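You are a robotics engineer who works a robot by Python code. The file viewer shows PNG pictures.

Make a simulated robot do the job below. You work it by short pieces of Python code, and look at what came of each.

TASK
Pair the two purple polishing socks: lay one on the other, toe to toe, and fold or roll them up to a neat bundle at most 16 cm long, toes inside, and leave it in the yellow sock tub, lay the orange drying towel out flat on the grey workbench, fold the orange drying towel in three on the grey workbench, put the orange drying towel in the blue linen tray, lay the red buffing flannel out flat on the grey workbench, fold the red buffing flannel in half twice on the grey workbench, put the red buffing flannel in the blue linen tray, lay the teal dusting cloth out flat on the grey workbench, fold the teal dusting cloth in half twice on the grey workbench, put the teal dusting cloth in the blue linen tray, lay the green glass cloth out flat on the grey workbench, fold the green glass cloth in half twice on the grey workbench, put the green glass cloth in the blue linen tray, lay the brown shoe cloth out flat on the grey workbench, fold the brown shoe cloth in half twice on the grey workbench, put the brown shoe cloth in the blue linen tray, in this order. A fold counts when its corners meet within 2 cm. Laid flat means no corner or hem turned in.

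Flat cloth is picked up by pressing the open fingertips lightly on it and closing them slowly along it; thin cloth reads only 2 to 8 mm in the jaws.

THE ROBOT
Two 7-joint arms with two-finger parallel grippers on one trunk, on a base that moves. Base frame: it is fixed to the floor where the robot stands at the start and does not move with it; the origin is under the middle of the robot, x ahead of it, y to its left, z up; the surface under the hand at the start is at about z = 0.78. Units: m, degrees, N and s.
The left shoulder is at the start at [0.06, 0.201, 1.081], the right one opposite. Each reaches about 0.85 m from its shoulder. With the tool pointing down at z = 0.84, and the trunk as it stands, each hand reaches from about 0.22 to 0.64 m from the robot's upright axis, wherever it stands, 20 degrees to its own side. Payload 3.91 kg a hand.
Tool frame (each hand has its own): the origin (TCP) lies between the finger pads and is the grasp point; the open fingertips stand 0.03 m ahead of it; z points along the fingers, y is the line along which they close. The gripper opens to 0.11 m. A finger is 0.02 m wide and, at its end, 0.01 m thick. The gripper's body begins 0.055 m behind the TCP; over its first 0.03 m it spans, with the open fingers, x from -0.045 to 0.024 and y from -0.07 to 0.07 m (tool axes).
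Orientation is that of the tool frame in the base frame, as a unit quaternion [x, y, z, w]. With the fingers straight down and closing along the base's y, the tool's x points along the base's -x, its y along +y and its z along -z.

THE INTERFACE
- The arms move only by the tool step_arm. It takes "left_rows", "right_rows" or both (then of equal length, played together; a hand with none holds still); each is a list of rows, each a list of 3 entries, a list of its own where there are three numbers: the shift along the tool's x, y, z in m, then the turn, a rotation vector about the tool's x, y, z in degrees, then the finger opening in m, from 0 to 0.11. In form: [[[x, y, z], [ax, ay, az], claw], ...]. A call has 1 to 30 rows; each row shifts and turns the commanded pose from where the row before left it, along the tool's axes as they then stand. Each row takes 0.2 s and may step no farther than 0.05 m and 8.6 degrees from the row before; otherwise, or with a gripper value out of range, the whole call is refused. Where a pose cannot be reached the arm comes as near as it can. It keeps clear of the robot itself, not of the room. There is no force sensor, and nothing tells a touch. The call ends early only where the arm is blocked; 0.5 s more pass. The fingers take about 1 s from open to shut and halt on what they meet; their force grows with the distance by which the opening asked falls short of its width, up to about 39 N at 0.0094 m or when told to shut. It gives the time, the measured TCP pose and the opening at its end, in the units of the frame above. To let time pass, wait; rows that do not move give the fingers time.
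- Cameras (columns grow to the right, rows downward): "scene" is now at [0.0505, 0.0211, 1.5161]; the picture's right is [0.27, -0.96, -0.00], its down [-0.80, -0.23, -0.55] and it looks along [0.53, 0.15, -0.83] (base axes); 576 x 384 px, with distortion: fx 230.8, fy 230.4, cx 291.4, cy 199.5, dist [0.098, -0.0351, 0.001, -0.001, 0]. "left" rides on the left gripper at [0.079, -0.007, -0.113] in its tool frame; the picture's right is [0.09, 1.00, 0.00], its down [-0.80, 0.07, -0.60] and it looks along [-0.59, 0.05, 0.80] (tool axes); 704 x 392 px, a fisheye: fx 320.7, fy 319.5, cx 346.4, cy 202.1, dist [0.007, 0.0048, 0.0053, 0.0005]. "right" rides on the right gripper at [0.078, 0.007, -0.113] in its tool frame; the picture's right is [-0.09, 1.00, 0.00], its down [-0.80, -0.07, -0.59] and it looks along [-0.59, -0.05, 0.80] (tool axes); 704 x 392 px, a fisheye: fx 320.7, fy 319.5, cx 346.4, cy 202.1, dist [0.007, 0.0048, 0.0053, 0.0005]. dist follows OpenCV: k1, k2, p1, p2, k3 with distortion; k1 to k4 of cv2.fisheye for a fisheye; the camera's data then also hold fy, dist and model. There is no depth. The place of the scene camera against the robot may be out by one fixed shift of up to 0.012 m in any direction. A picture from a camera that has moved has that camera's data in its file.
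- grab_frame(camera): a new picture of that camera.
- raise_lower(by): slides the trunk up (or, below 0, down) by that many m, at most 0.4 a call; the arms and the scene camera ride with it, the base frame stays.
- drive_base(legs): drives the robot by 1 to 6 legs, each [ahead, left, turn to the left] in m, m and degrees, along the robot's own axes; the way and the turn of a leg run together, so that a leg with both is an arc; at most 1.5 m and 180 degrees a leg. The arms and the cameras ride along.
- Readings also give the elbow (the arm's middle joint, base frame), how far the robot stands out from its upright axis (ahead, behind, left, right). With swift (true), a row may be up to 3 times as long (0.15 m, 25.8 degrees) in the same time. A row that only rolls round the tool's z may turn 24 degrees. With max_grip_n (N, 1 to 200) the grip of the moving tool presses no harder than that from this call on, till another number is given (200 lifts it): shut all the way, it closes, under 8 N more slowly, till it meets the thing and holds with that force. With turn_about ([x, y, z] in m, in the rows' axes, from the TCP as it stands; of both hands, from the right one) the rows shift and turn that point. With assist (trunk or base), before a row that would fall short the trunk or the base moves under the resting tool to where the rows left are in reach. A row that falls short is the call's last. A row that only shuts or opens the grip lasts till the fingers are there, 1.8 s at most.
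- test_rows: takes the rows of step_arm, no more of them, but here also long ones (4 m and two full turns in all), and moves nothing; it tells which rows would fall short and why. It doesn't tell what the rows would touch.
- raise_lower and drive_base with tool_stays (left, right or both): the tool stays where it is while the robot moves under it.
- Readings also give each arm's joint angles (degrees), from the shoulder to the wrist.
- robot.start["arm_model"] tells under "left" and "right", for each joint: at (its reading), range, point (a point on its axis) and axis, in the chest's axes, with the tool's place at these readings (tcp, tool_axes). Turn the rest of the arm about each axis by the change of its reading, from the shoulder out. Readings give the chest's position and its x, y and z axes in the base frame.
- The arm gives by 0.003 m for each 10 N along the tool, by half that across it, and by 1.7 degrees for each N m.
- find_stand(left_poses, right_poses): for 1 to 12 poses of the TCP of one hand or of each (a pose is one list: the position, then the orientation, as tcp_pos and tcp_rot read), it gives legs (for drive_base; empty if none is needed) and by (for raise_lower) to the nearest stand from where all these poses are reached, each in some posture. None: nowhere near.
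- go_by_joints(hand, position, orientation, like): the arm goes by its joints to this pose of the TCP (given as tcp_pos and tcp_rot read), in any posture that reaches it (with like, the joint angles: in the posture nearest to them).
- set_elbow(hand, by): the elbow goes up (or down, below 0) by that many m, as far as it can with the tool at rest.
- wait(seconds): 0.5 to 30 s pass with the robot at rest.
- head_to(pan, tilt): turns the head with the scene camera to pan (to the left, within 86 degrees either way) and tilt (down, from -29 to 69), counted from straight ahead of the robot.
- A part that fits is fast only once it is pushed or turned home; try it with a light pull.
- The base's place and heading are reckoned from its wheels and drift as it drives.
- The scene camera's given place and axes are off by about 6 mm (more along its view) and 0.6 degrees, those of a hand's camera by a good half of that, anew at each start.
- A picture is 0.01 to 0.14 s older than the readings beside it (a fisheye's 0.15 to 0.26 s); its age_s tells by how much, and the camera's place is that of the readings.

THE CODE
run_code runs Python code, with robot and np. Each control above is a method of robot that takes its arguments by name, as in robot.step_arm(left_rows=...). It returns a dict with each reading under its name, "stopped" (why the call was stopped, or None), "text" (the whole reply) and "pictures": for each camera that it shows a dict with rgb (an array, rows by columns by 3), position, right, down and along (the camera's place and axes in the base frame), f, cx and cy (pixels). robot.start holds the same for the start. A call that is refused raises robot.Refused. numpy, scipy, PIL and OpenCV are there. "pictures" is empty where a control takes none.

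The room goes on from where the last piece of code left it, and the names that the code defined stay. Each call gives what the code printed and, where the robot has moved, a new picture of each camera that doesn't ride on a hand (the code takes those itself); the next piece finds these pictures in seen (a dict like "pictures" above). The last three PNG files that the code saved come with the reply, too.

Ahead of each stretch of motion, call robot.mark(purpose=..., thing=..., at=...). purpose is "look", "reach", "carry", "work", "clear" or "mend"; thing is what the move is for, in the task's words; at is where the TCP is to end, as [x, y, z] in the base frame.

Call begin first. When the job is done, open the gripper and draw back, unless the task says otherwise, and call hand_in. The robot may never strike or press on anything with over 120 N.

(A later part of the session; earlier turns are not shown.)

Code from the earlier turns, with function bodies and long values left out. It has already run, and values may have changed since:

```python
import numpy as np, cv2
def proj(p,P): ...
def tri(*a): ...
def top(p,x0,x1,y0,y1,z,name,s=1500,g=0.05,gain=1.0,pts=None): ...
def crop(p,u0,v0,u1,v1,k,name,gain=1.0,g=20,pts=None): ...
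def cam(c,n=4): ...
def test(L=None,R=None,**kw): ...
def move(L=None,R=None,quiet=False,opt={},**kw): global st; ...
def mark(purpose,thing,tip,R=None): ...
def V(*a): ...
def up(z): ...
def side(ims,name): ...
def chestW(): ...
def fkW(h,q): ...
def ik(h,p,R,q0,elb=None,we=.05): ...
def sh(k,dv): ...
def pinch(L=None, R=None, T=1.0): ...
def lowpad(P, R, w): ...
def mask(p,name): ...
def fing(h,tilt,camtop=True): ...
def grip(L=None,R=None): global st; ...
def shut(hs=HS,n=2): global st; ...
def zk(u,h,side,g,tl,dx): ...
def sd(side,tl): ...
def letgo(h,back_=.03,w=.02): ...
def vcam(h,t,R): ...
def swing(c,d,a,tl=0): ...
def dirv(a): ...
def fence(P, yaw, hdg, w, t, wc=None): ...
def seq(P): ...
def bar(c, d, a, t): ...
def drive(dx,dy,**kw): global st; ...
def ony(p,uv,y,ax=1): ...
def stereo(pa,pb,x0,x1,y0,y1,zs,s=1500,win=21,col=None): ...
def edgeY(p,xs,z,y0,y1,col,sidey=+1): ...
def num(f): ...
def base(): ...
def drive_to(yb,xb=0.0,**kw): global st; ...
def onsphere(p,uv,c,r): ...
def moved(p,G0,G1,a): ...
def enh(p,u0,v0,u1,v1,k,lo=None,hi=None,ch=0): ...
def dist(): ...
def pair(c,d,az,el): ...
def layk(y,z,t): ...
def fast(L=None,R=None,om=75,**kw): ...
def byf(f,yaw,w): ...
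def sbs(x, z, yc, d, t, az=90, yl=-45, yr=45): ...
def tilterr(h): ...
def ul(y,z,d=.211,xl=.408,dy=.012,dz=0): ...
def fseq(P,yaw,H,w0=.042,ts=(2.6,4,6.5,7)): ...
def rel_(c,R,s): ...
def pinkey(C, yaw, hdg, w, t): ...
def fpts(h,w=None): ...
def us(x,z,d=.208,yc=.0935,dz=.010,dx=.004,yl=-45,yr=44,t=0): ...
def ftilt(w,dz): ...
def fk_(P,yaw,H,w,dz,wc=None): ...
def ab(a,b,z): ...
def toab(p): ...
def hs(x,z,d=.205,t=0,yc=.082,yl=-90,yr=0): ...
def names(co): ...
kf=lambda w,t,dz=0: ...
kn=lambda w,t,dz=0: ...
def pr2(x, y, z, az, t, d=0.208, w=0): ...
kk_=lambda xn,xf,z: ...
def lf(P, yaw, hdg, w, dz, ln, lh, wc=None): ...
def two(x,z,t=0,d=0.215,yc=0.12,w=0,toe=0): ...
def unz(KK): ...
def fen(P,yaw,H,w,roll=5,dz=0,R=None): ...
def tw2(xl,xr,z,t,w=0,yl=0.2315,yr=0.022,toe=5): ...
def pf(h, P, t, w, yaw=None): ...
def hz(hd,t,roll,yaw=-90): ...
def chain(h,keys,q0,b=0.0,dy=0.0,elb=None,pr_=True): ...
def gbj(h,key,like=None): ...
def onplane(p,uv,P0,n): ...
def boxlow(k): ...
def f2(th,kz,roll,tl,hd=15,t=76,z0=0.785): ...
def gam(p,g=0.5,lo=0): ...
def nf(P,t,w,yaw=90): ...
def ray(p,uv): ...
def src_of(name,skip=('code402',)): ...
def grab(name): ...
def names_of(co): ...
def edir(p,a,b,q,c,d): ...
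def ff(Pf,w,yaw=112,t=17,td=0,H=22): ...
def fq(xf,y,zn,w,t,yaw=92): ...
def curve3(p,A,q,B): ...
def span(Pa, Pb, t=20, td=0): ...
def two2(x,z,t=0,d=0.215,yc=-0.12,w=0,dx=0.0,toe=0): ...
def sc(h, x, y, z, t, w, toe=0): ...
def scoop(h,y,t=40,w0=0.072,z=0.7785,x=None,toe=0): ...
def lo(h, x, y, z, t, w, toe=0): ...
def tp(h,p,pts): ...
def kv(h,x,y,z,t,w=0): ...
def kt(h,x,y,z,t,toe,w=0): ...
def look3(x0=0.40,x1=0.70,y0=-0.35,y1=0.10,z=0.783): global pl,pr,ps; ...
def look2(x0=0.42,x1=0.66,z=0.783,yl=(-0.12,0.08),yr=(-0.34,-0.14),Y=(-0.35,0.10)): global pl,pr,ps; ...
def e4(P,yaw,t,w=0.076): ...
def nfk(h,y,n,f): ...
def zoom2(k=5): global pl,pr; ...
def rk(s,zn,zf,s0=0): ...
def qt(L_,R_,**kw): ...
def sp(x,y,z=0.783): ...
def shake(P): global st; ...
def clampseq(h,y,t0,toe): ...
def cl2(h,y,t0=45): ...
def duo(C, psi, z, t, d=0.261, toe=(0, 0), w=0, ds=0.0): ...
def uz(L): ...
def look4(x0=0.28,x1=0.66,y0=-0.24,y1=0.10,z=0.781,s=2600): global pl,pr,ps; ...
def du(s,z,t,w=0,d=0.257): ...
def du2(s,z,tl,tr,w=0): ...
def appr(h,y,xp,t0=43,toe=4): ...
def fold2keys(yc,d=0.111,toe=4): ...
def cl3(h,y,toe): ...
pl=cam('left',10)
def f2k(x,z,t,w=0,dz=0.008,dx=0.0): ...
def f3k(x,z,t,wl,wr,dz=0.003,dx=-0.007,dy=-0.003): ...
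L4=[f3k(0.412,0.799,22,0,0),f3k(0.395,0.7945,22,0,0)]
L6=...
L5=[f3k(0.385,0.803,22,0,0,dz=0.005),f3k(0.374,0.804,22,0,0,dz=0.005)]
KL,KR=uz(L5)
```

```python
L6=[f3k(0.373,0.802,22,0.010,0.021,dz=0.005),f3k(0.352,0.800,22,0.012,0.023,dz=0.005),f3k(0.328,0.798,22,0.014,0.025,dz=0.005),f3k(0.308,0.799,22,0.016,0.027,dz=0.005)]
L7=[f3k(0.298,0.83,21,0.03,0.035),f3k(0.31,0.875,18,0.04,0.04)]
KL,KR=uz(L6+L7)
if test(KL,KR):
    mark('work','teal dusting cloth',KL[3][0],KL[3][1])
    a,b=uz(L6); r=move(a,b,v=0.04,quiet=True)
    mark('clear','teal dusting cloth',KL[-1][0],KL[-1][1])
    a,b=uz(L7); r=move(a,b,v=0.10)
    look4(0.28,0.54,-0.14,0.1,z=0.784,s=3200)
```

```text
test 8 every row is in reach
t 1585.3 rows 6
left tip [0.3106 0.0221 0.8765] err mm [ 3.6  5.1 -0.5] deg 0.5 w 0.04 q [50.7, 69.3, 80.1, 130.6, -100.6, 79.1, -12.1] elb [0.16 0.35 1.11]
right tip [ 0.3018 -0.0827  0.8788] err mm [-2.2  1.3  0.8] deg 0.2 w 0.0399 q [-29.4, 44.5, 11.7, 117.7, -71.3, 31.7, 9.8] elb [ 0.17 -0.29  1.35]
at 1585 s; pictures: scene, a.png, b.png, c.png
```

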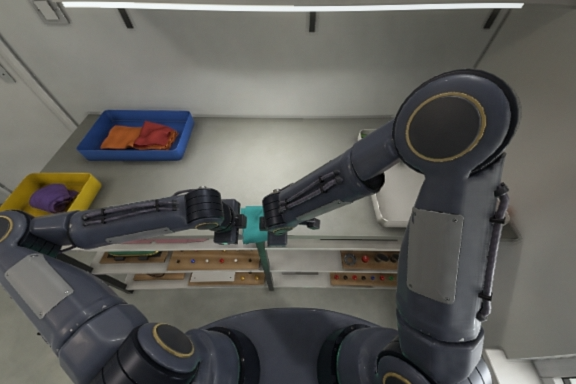

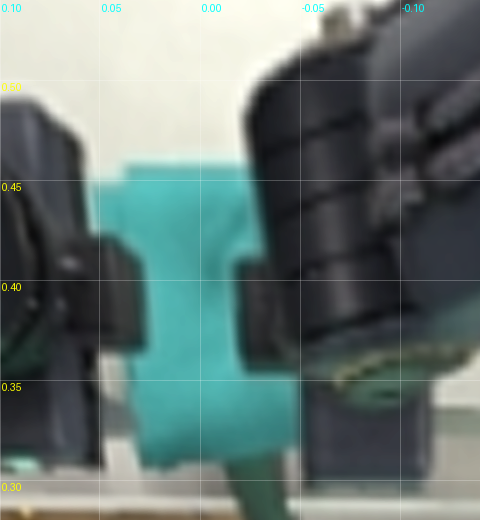

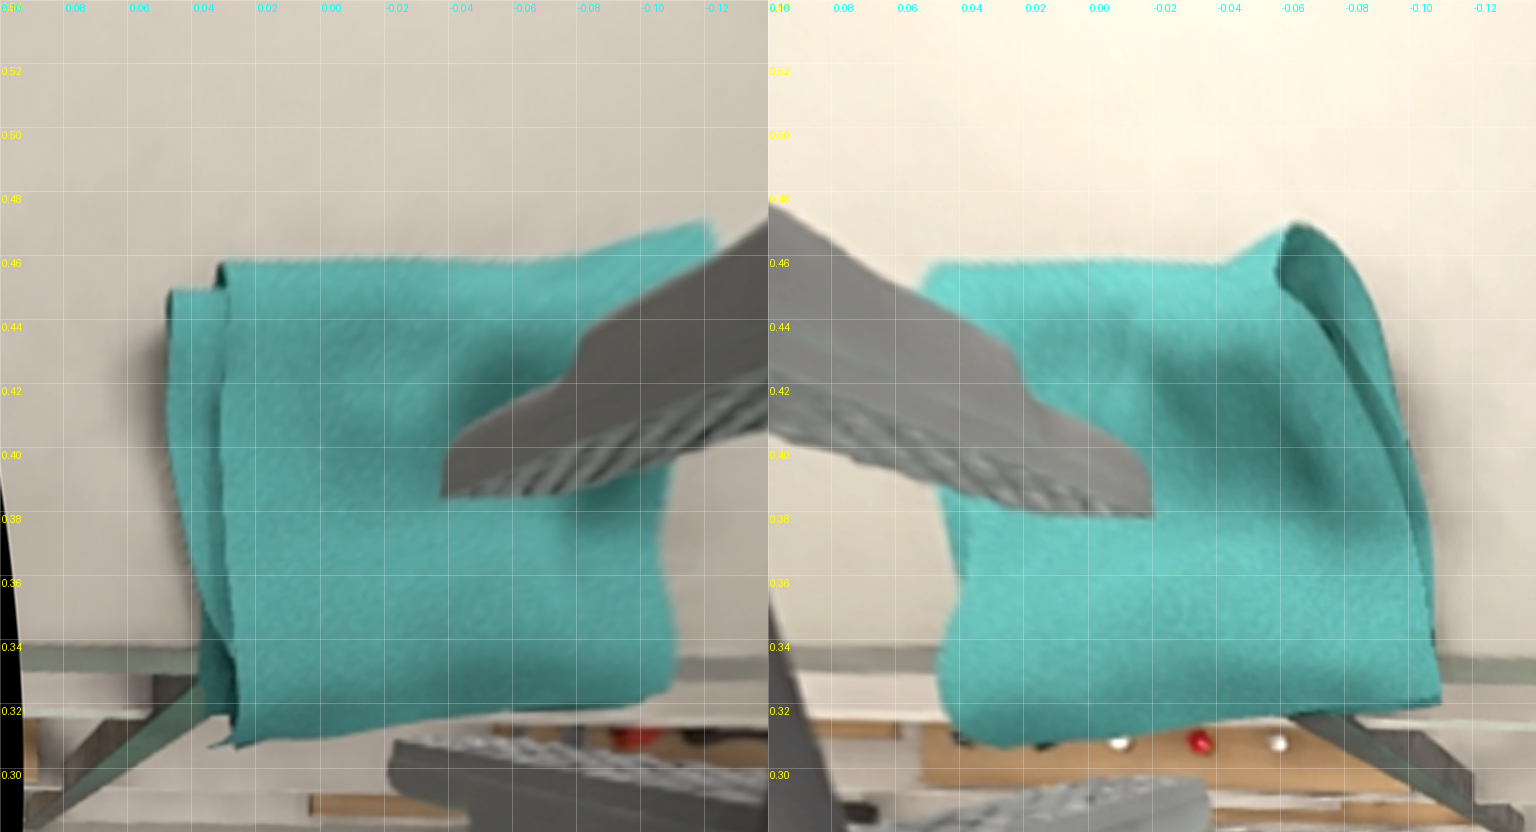

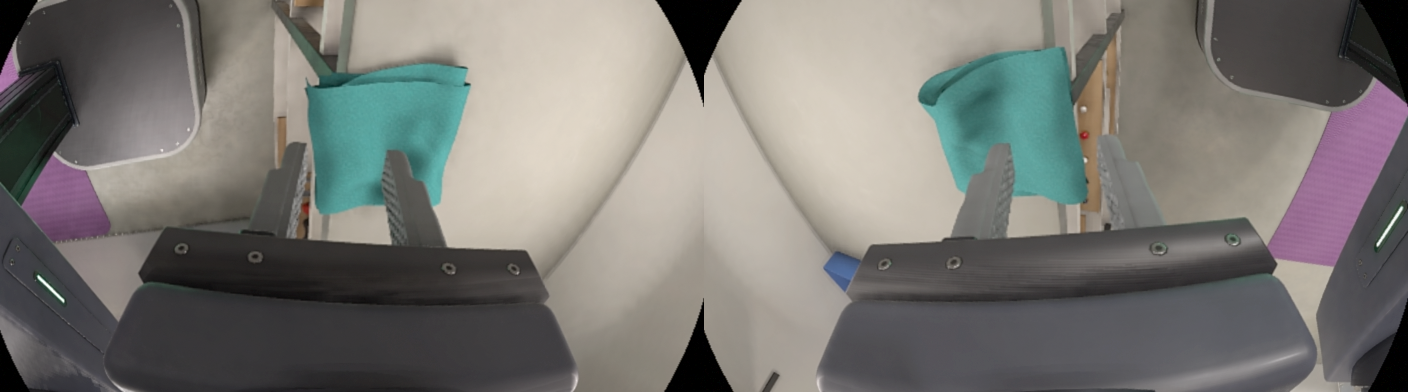

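```python
pl=cam('left',8)
crop(pl,290,55,390,125,14,'a.png',gain=1.5)
top(pl,0.29,0.37,-0.01,0.07,0.783,'b.png',s=10000,g=0.01,gain=1.5)
ps=cam('scene',8)
print(pl['position'])
```

```text
[0.2602 0.1193 1.0055]
at 1585 s; pictures: a.png, b.png
```

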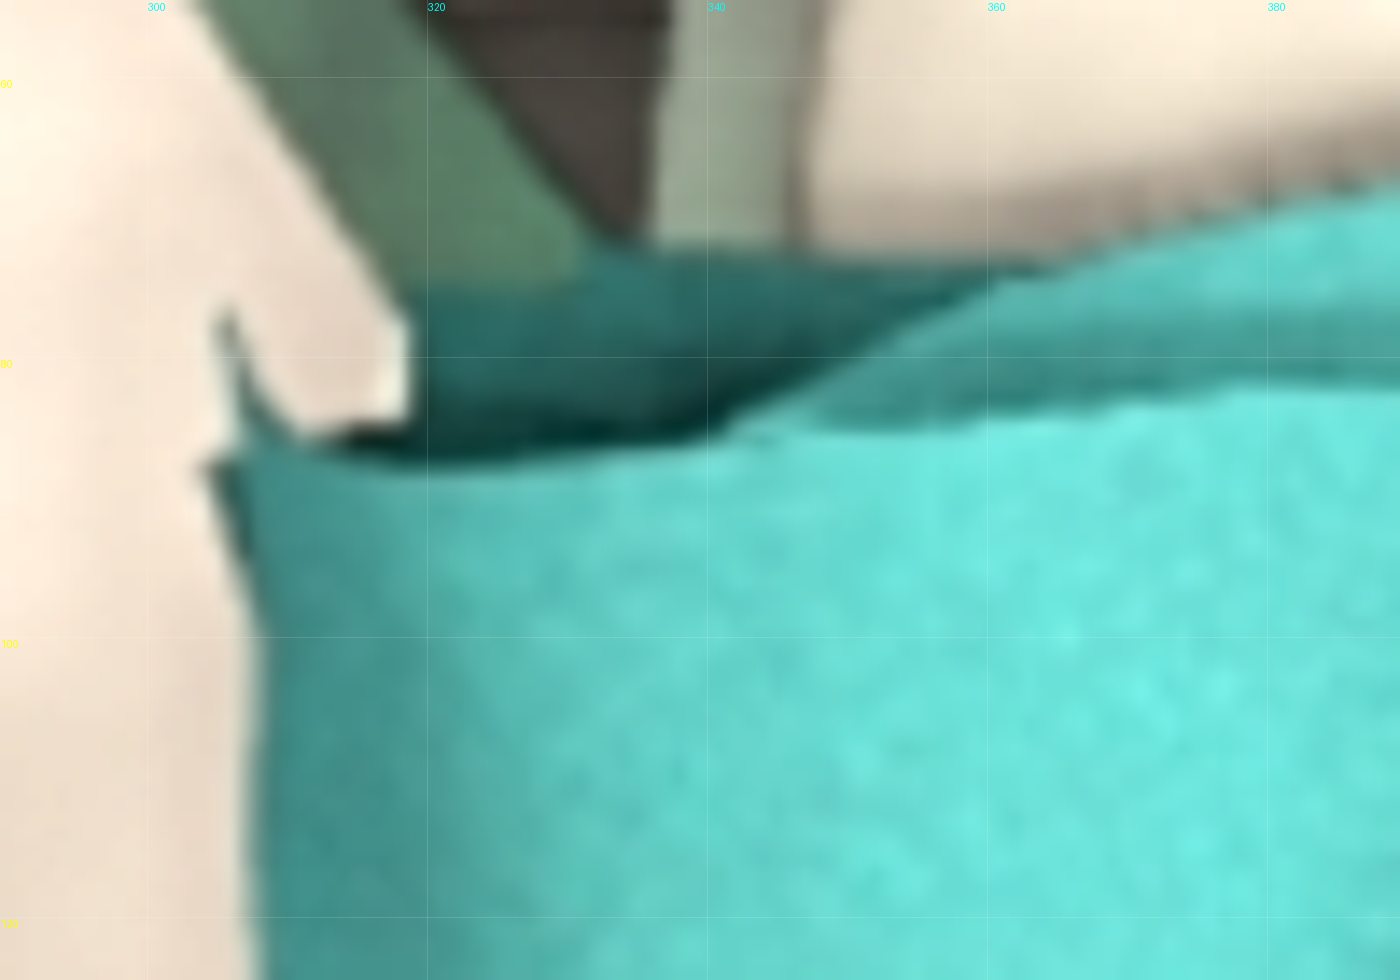

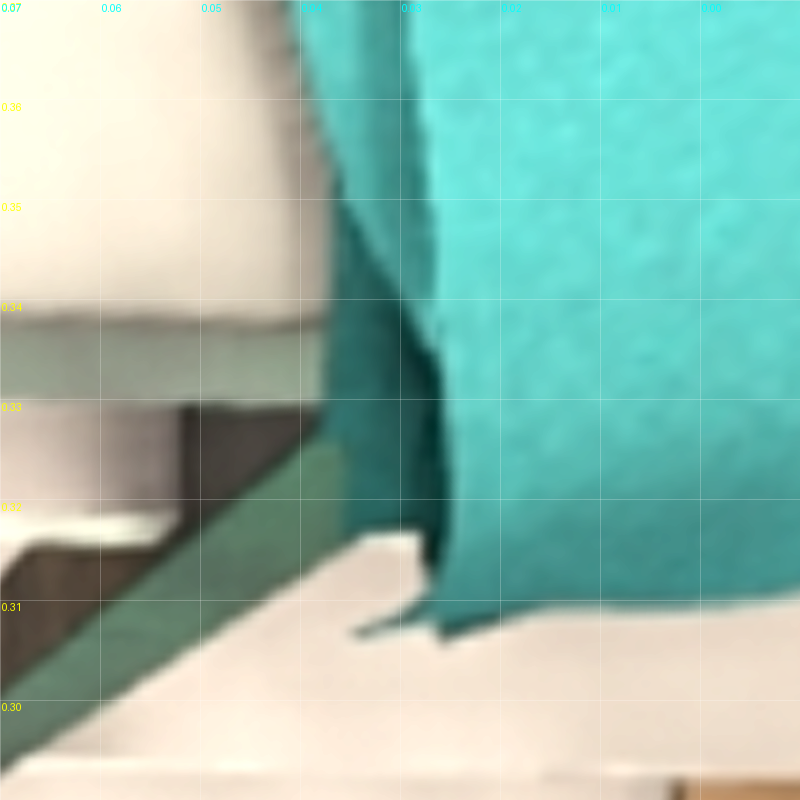

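```python
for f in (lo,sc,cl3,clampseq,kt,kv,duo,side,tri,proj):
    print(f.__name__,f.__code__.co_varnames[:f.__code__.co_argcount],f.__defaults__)
import dis
try:
    k=lo('l',0.312,0.014,0.75,45,0.068); print(k)
except Exception as e: print(e)
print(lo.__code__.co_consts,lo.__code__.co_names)
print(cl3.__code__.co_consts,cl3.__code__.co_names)
```

```text
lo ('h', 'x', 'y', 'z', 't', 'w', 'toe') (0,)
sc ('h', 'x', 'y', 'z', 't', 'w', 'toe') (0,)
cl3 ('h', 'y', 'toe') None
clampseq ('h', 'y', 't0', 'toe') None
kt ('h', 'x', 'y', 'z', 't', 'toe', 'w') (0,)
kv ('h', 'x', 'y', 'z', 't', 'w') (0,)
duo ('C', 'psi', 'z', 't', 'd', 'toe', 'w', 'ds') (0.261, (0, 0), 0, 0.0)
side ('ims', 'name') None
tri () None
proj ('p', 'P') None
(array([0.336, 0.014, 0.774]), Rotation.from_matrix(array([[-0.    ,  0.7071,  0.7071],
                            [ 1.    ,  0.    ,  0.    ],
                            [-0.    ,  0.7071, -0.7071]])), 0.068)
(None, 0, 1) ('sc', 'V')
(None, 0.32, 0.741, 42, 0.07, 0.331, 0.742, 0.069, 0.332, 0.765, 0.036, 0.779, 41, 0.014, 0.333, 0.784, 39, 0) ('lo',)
at 1585 s; pictures: none, as the robot has not moved
```

```python
KL=[lo('l',0.272,0.015,0.81,33,0.07,6),lo('l',0.280,0.015,0.755,44,0.08,6)]
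if test(KL,None):
    mark('mend','teal dusting cloth',KL[-1][0],KL[-1][1])
    r=move(KL,None,v=0.12)
    pl2=cam('left',8); pr2=cam('right',6)
    crop(pl2,250,40,520,220,5,'a.png',gain=1.4)
    print(pl2['position'])
```

```text
test 5 left hand would fall short: row 5 (row 5: joint 5 at its end (1 is at the shoulder); short by 0.006 m and 1.0 degrees; another posture of the arm reaches the last pose; with assist the robot looks for a place from which the rows are in reach)
at 1585 s; pictures: scene
```

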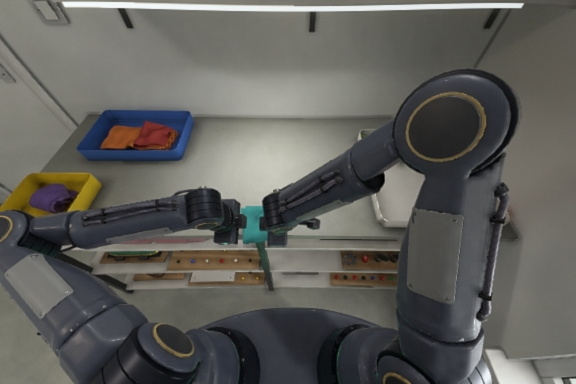

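```python
for t,toe in ((42,6),(40,6),(38,6),(44,0),(42,0),(44,12)):
    KL=[lo('l',0.274,0.015,0.81,30,0.07,toe),lo('l',0.283,0.015,0.755,t,0.08,toe),lo('l',0.312,0.015,0.748,t,0.085,toe),lo('l',0.312,0.015,0.795,t,0.05,toe)]
    print(t,toe,qt(KL,None))
```

```text
42 6 (True, 'test 7 every row is in reach\n')
40 6 (True, 'test 7 every row is in reach\n')
38 6 (True, 'test 7 every row is in reach\n')
44 0 (True, 'test 8 every row is in reach\n')
42 0 (True, 'test 7 every row is in reach\n')
44 12 (True, 'test 8 every row is in reach\n')
at 1585 s; pictures: scene
```

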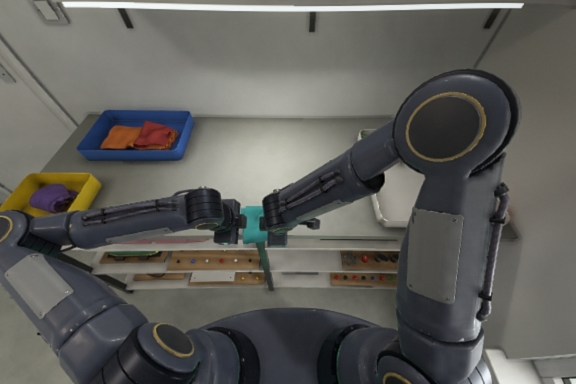

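```python
KL=[lo('l',0.274,0.015,0.81,30,0.07,6),lo('l',0.283,0.015,0.755,42,0.08,6)]
mark('mend','teal dusting cloth',KL[-1][0],KL[-1][1])
r=move(KL,None,v=0.12)
pl2=cam('left',8); pr2=cam('right',6)
crop(pl2,200,30,520,230,4,'a.png',gain=1.4)
print(pl2['position'])
```

```text
t 1586.8 rows 6
left tip [0.3145 0.0197 0.7806] err mm [ 1.8  4.7 -1.2] deg 0.7 w 0.0798 q [57.2, 86.7, 50.0, 139.1, -163.1, 77.3, 4.0] elb [0.15 0.36 1.  ]
[0.2177 0.1148 0.8779]
at 1587 s; pictures: scene, a.png
```

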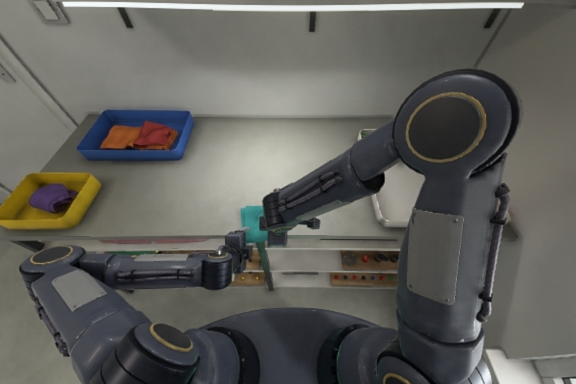

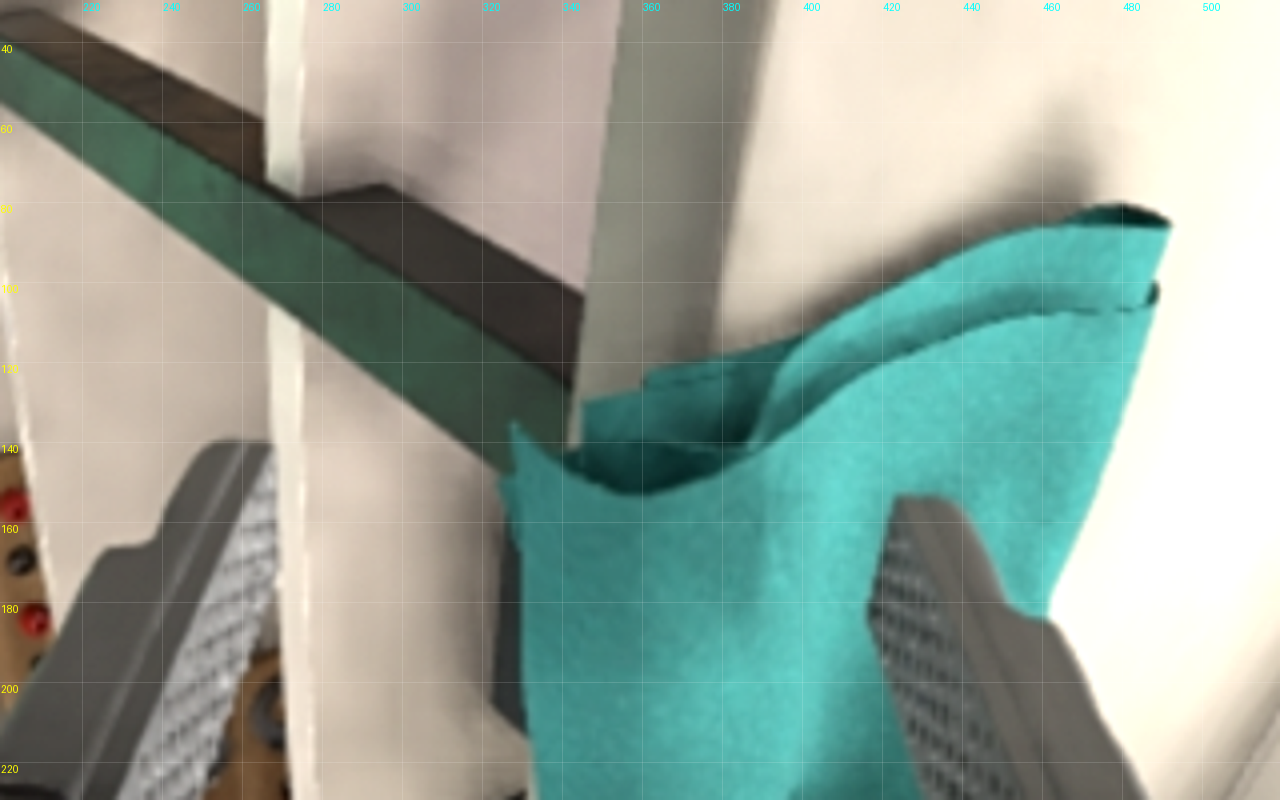

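```python
def tri2(p1,a,p2,b):
    o1,o2=np.array(p1['position']),np.array(p2['position'])
    d1,d2=ray(p1,*a),ray(p2,*b)
    if isinstance(d1,tuple): d1=d1[1]; d2=d2[1]
    d1=d1/np.linalg.norm(d1); d2=d2/np.linalg.norm(d2)
    s=np.linalg.lstsq(np.c_[d1,-d2],o2-o1,rcond=None)[0]
    A,B=o1+s[0]*d1,o2+s[1]*d2
    return np.round((A+B)/2,4),round(float(np.linalg.norm(A-B)),4)
P={}
for n,a,b in (('top',(305.5,76.5),(328,134.5)),('third',(303.5,88),(324.3,149)),('second',(318,75.5),(345.3,130.3)),('bottom',(331,72),(360.5,122.5))):
    P[n]=tri2(pl,a,pl2,b); print(n,P[n])
import itertools
for a,b in itertools.combinations(P,2): print(a,b,round(float(np.linalg.norm(P[a][0]-P[b][0])),4))
```

```text
Traceback (most recent call last):
  File "code564", line 11, in <module>
    P[n]=tri2(pl,a,pl2,b); print(n,P[n])
         ~~~~^^^^^^^^^^^^
  File "code564", line 3, in tri2
    d1,d2=ray(p1,*a),ray(p2,*b)
          ~~~^^^^^^^
TypeError: ray() takes 2 positional arguments but 3 were given
at 1587 s; pictures: none, as the robot has not moved
```

```python
print(ray(pl,(305.5,76.5)))
def tri2(p1,a,p2,b):
    r1,r2=ray(p1,a),ray(p2,b)
    if isinstance(r1,tuple): o1,d1=r1; o2,d2=r2
    else: o1,o2,d1,d2=np.array(p1['position']),np.array(p2['position']),r1,r2
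    d1=np.ravel(d1)/np.linalg.norm(d1); d2=np.ravel(d2)/np.linalg.norm(d2)
    s=np.linalg.lstsq(np.c_[d1,-d2],o2-o1,rcond=None)[0]
    A,B=o1+s[0]*d1,o2+s[1]*d2
    return np.round((A+B)/2,4),round(float(np.linalg.norm(A-B)),4)
PC={}
for n,a,b in (('top',(305.5,76.5),(328,134.5)),('third',(303.5,88),(324.3,149)),('second',(318,75.5),(345.3,130.3)),('bottom',(331,72),(360.5,122.5))):
    PC[n]=tri2(pl,a,pl2,b); print(n,PC[n])
import itertools
for a,b in itertools.combinations(PC,2): print(a,b,round(float(np.linalg.norm(PC[a][0]-PC[b][0])),4))
```

```text
[[ 0.191  -0.3481 -0.9178]]
top (array([0.3094, 0.031 , 0.7707]), 0.0015)
third (array([0.3087, 0.0209, 0.7691]), 0.0025)
second (array([0.3185, 0.0323, 0.7735]), 0.0011)
bottom (array([0.3284, 0.035 , 0.7742]), 0.0005)
top third 0.0102
top second 0.0096
top bottom 0.0197
third second 0.0157
third bottom 0.0248
second bottom 0.0103
at 1587 s; pictures: none, as the robot has not moved
```

```python
KL=[lo('l',0.300,0.010,0.745,42,0.09,6),lo('l',0.323,0.010,0.747,42,0.09,6),lo('l',0.3135,0.010,0.768,42,0.08,6),lo('l',0.3115,0.010,0.783,42,0.07,6)]
if test(KL,None):
    mark('mend','teal dusting cloth',KL[-1][0],KL[-1][1])
    r=move(KL,None,v=0.04)
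    pl2=cam('left',8); pr2=cam('right',6)
    crop(pl2,200,30,520,230,4,'a.png',gain=1.4)
    crop(pr2,200,30,520,230,4,'b.png',gain=1.2)
```

```text
test 6 every row is in reach
t 1589.6 rows 12
left tip [0.34   0.0142 0.8053] err mm [ 2.5  4.2 -1.1] deg 0.8 w 0.0701 q [53.7, 83.7, 56.1, 136.8, -155.1, 76.4, 2.6] elb [0.16 0.35 1.02]
at 1590 s; pictures: scene, a.png, b.png
```

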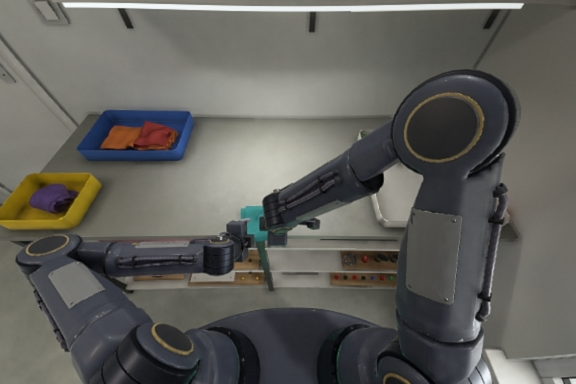

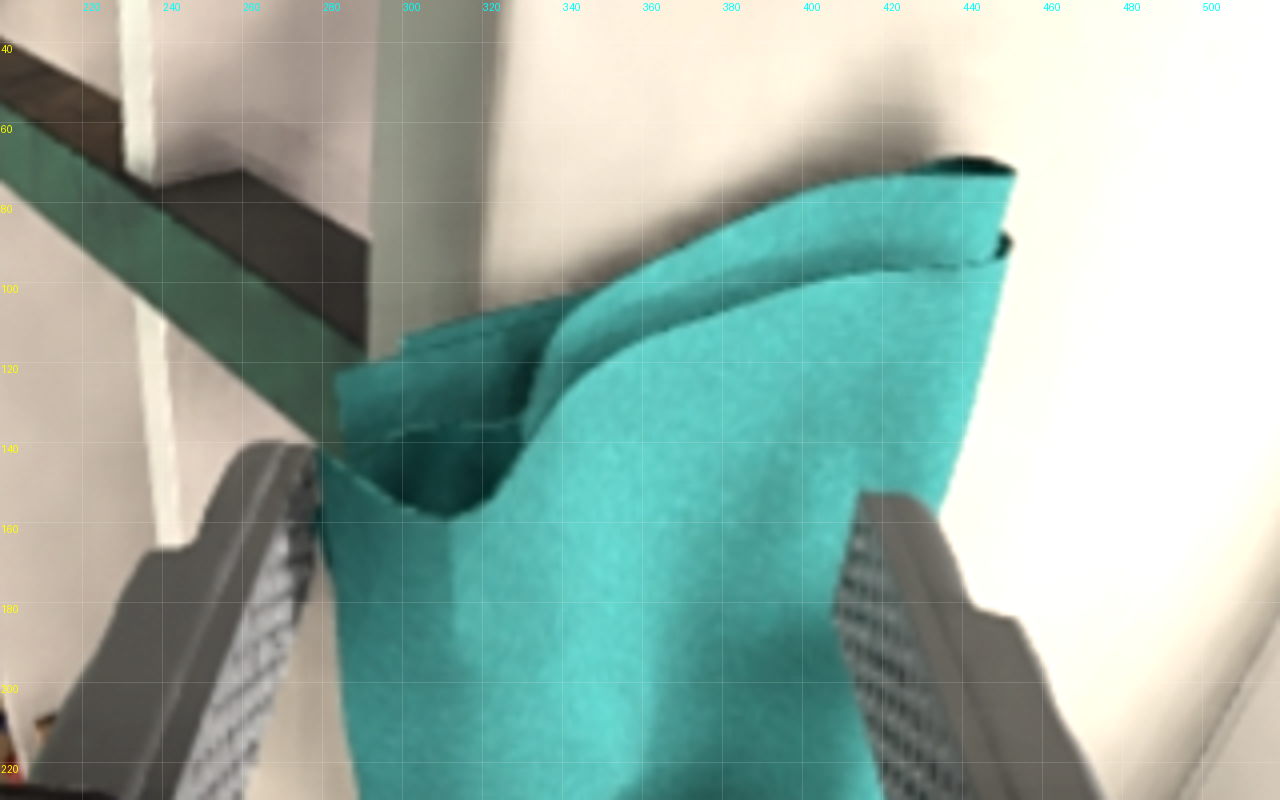

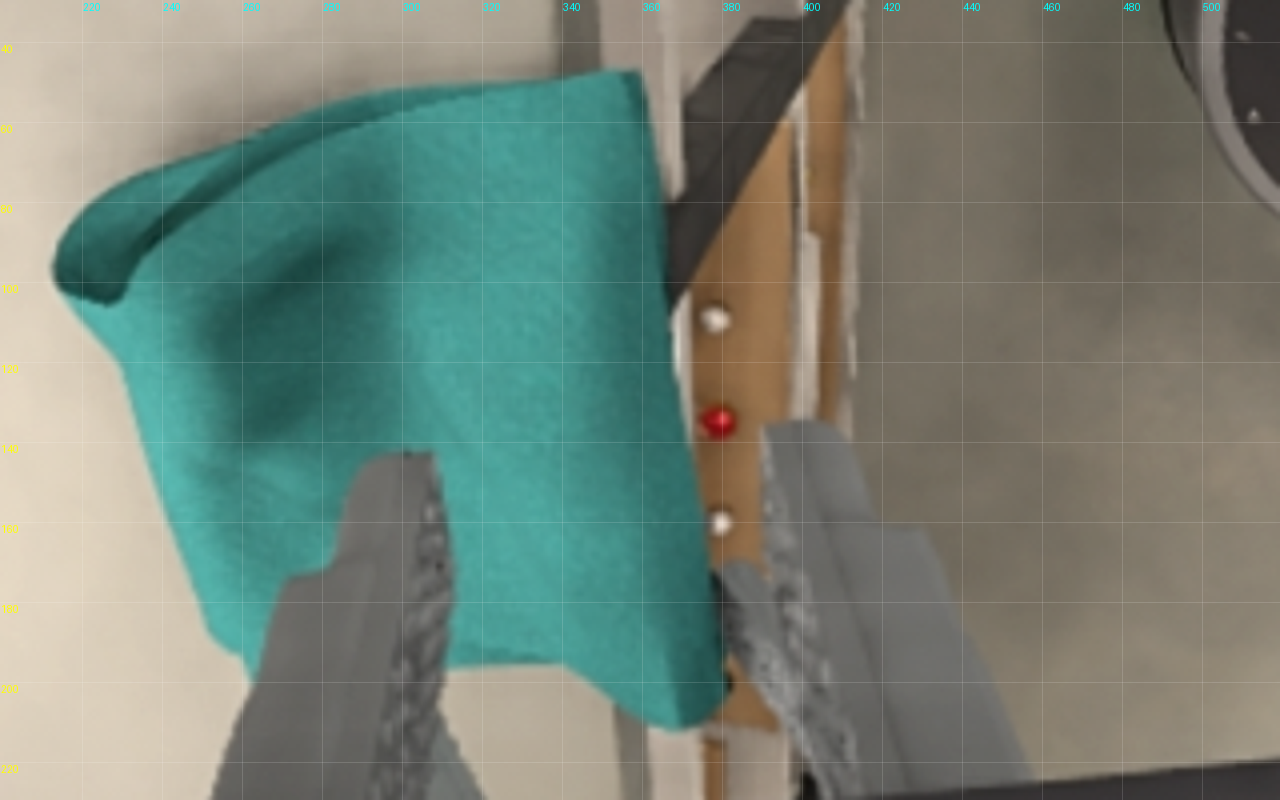

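```python
print(tri2(pl2,(311,159),pr2,(366,212)))
print(tri2(pl2,(279,143),pr2,(382,203)))
def onY(p,uv,y):
    d=np.ravel(ray(p,uv)); o=np.array(p['position']); return np.round(o+d*(y-o[1])/d[1],4)
for uv in ((279,143),(290,150),(300,156),(311,159),(322,154),(330,140),(340,126),(360,114),(400,100),(448,96)):
    print(uv,onY(pl2,uv,0.029))
for uv in ((283,123),(300,114),(272,141),(279,141)): print(uv,onY(pl2,uv,0.034),onY(pl2,uv,0.024))
ps=cam('scene',8); u,v=proj(ps,V(0.36,-0.02,0.79)) if np.ndim(proj(ps,V(0.36,-0.02,0.79)))==1 else proj(ps,V(0.36,-0.02,0.79))[0]
crop(ps,int(u)-35,int(v)-30,int(u)+35,int(v)+25,14,'a.png',gain=1.3)
```

```text
(array([0.315 , 0.0295, 0.8106]), 0.0032)
(array([0.3059, 0.0322, 0.7947]), 0.0011)
(279, 143) [0.3091 0.029  0.7903]
(290, 150) [0.3101 0.029  0.7984]
(300, 156) [0.3111 0.029  0.805 ]
(311, 159) [0.3138 0.029  0.8097]
(322, 154) [0.3203 0.029  0.8092]
(330, 140) [0.331  0.029  0.8016]
(340, 126) [0.3443 0.029  0.7933]
(360, 114) [0.3635 0.029  0.7882]
(400, 100) [0.4019 0.029  0.7856]
(448, 96) [0.4448 0.029  0.796 ]
(283, 123) [0.3163 0.034  0.7823] [0.3259 0.024  0.7665]
(300, 114) [0.3288 0.034  0.7788] [0.3401 0.024  0.7625]
(272, 141) [0.3033 0.034  0.794 ] [0.3112 0.024  0.7797]
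(279, 141) [0.3059 0.034  0.7958] [0.3141 0.024  0.7818]
at 1590 s; pictures: a.png
```

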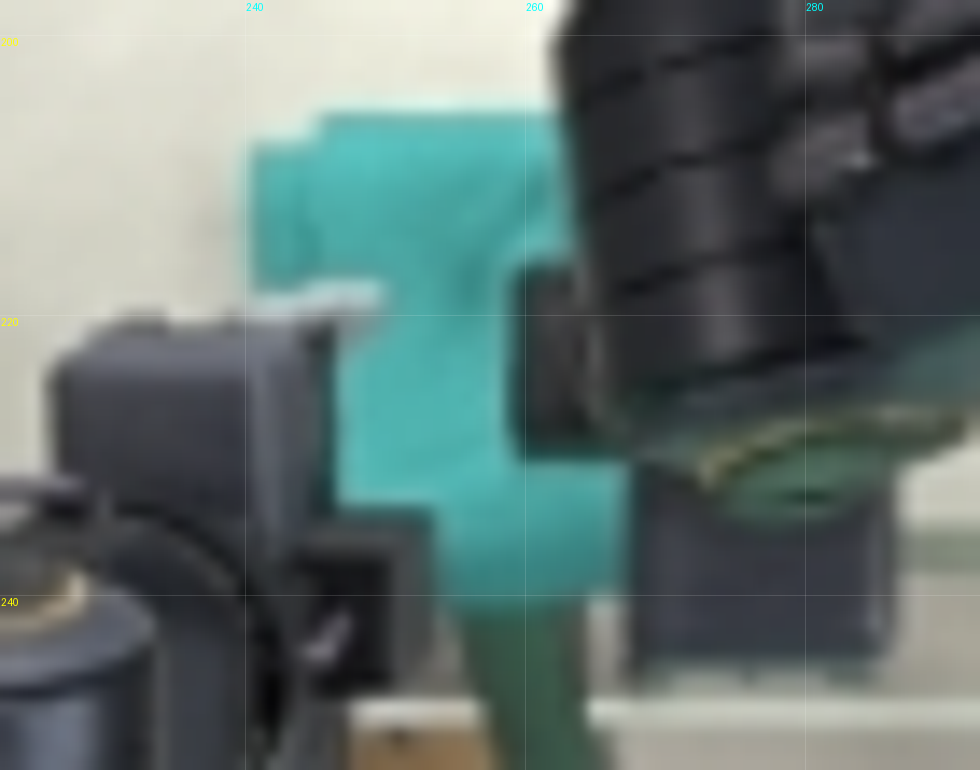

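```python
KL=[lo('l',0.297,0.011,0.785,42,0.06,6)]
if test(KL,None):
    mark('mend','teal dusting cloth',KL[-1][0],KL[-1][1])
    r=move(KL,None,v=0.03)
    pl2=cam('left',8); pr2=cam('right',6)
    crop(pl2,200,30,520,230,4,'a.png',gain=1.4)
    crop(pr2,200,30,520,230,4,'b.png',gain=1.2)
```

```text
test 3 every row is in reach
t 1591.7 rows 5
left tip [0.3214 0.0135 0.8035] err mm [ 2.1  2.5 -1.6] deg 0.7 w 0.0598 q [54.3, 84.1, 54.3, 139.8, -157.3, 78.7, 4.2] elb [0.16 0.35 1.02]
at 1592 s; pictures: scene, a.png, b.png
```

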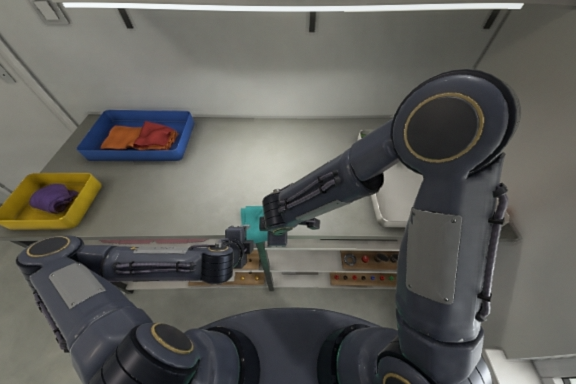

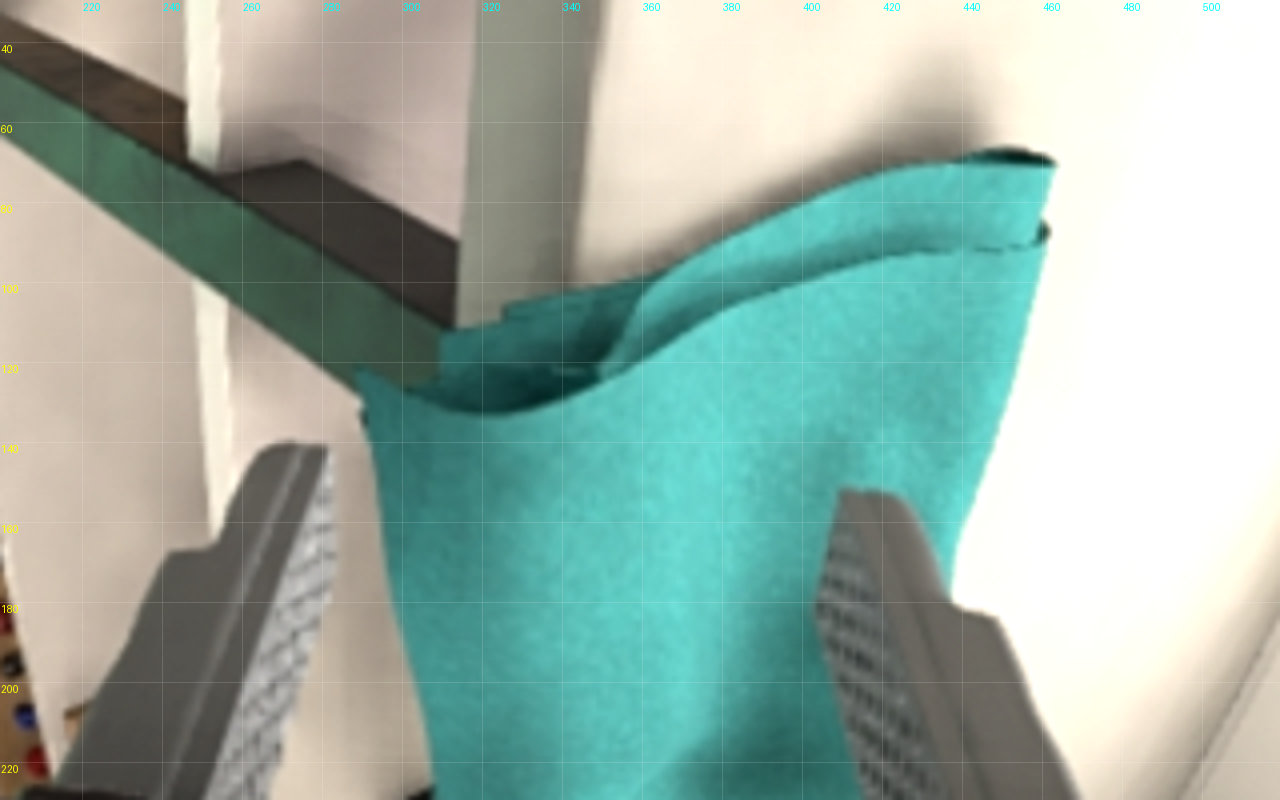

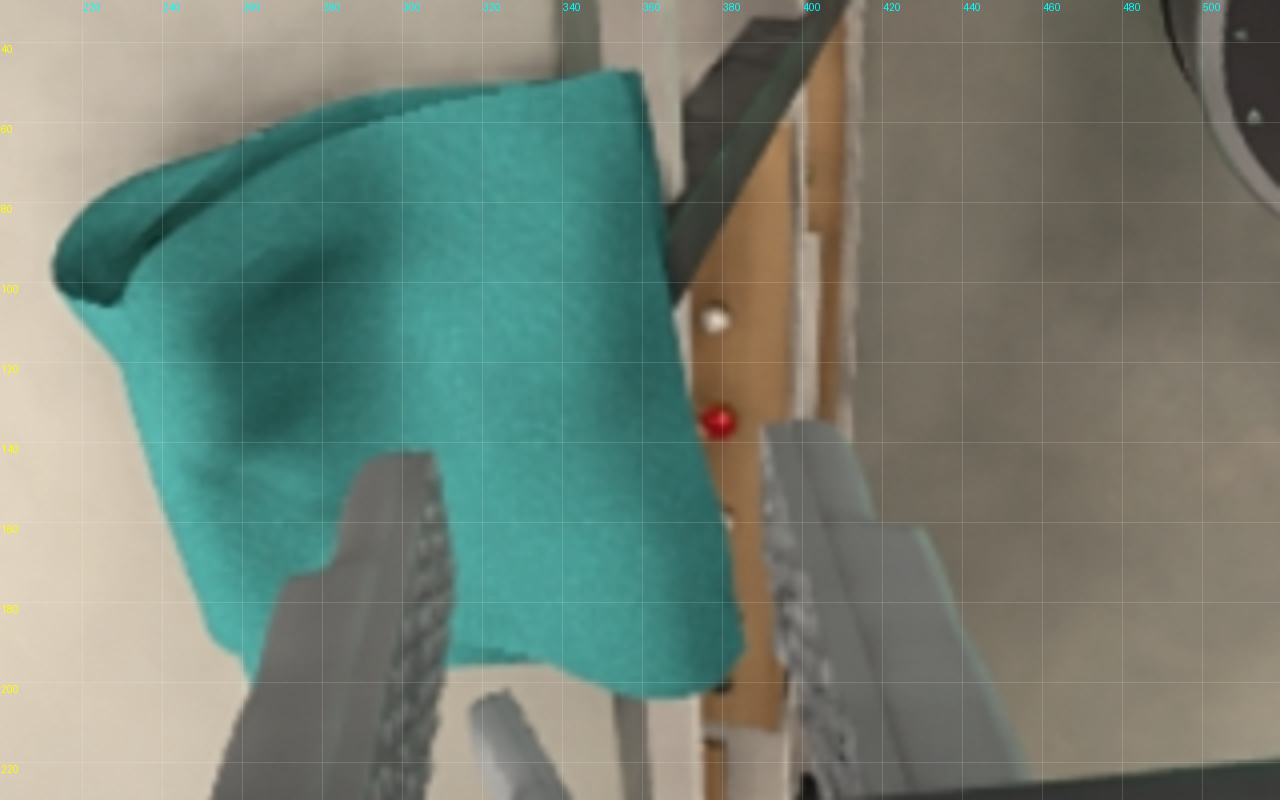

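```python
KL=[lo('l',0.291,0.011,0.76,42,0.075,6),lo('l',0.305,0.010,0.740,42,0.092,6),lo('l',0.330,0.010,0.739,42,0.096,6),lo('l',0.330,0.010,0.768,42,0.08,6),lo('l',0.322,0.010,0.784,42,0.07,6)]
if test(KL,None):
    mark('mend','teal dusting cloth',KL[-1][0],KL[-1][1])
    r=move(KL,None,v=0.05)
    pl2=cam('left',8); pr2=cam('right',6)
    crop(pl2,200,30,520,230,4,'a.png',gain=1.4)
    crop(pr2,200,30,520,230,4,'b.png',gain=1.2)
```

```text
test 7 every row is in reach
t 1594.6 rows 13
left tip [0.3503 0.0134 0.8059] err mm [ 2.3  3.4 -1.6] deg 0.7 w 0.0703 q [52.9, 82.4, 56.6, 135.1, -153.7, 74.3, 2.5] elb [0.17 0.35 1.03]
at 1595 s; pictures: scene, a.png, b.png
```

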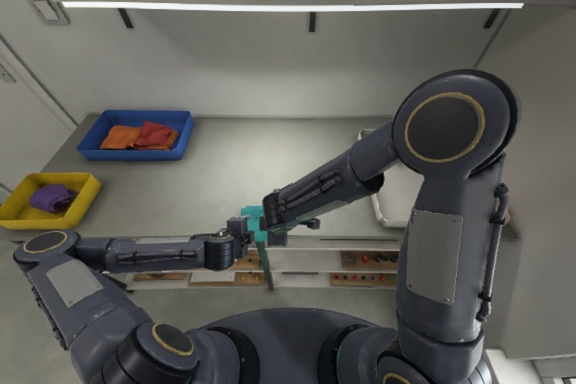

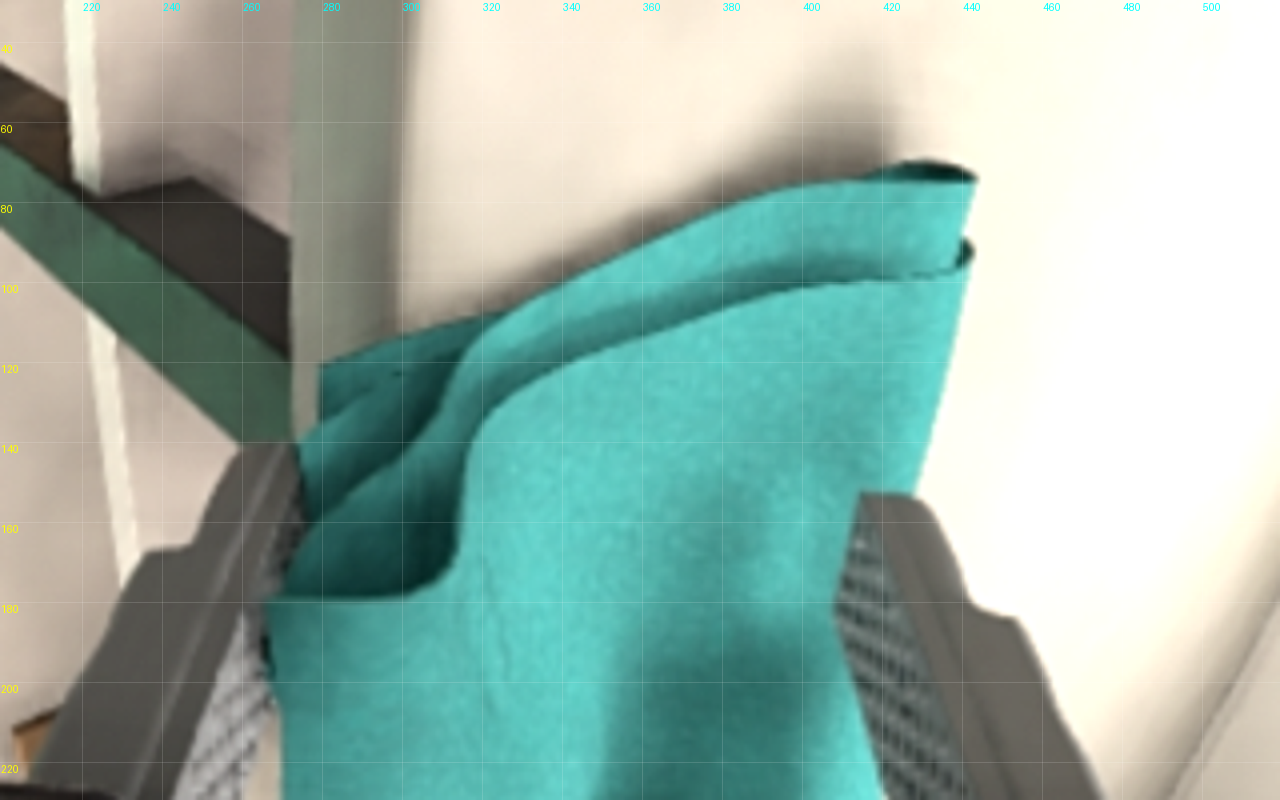

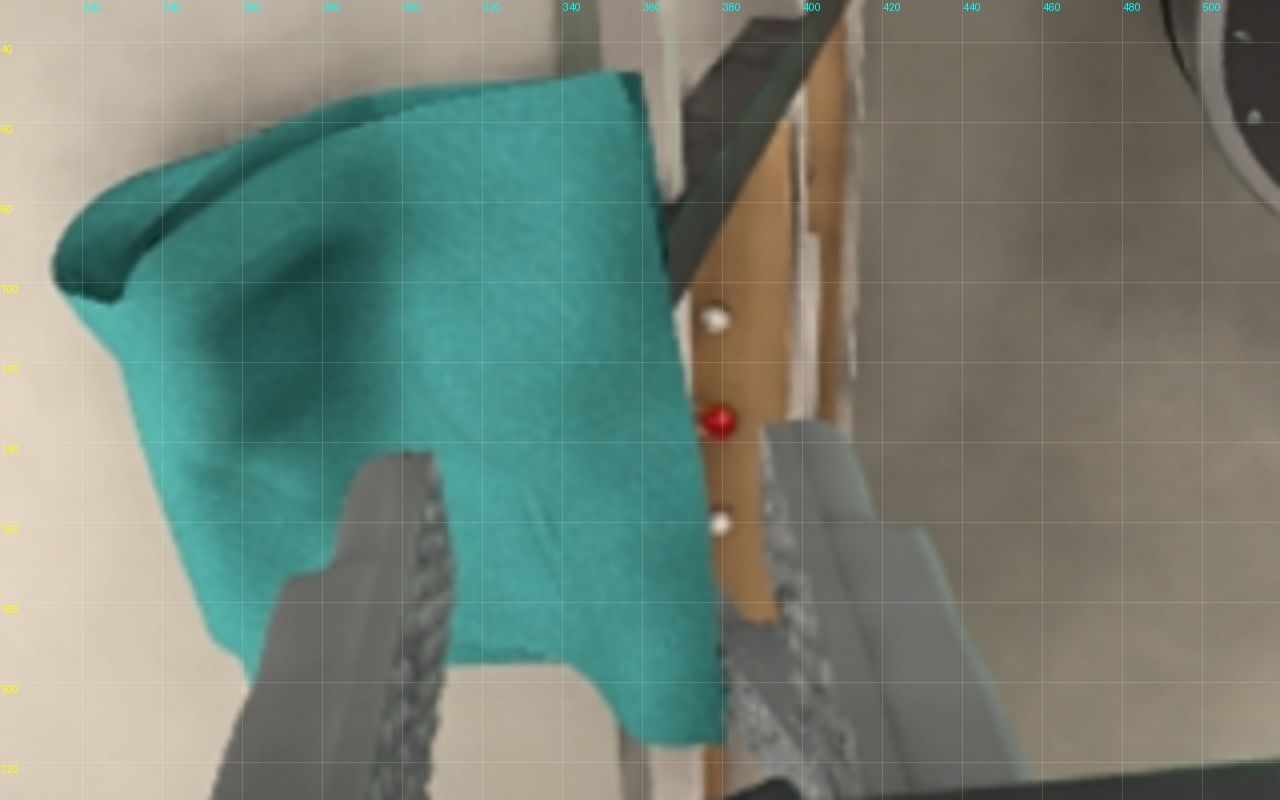

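```python
KL=[lo('l',0.310,0.010,0.791,42,0.06,6)]
if test(KL,None):
    mark('mend','teal dusting cloth',KL[-1][0],KL[-1][1])
    r=move(KL,None,v=0.03)
    pl2=cam('left',8); pr2=cam('right',6)
    crop(pl2,200,30,520,230,4,'a.png',gain=1.4)
    crop(pr2,200,30,520,230,4,'b.png',gain=1.2)
```

```text
test 3 every row is in reach
t 1596.1 rows 4
left tip [0.3348 0.014  0.8087] err mm [ 2.5  4.  -2.4] deg 0.7 w 0.062 q [53.7, 83.5, 55.8, 137.7, -155.3, 77.1, 3.0] elb [0.16 0.35 1.02]
at 1596 s; pictures: scene, a.png, b.png
```

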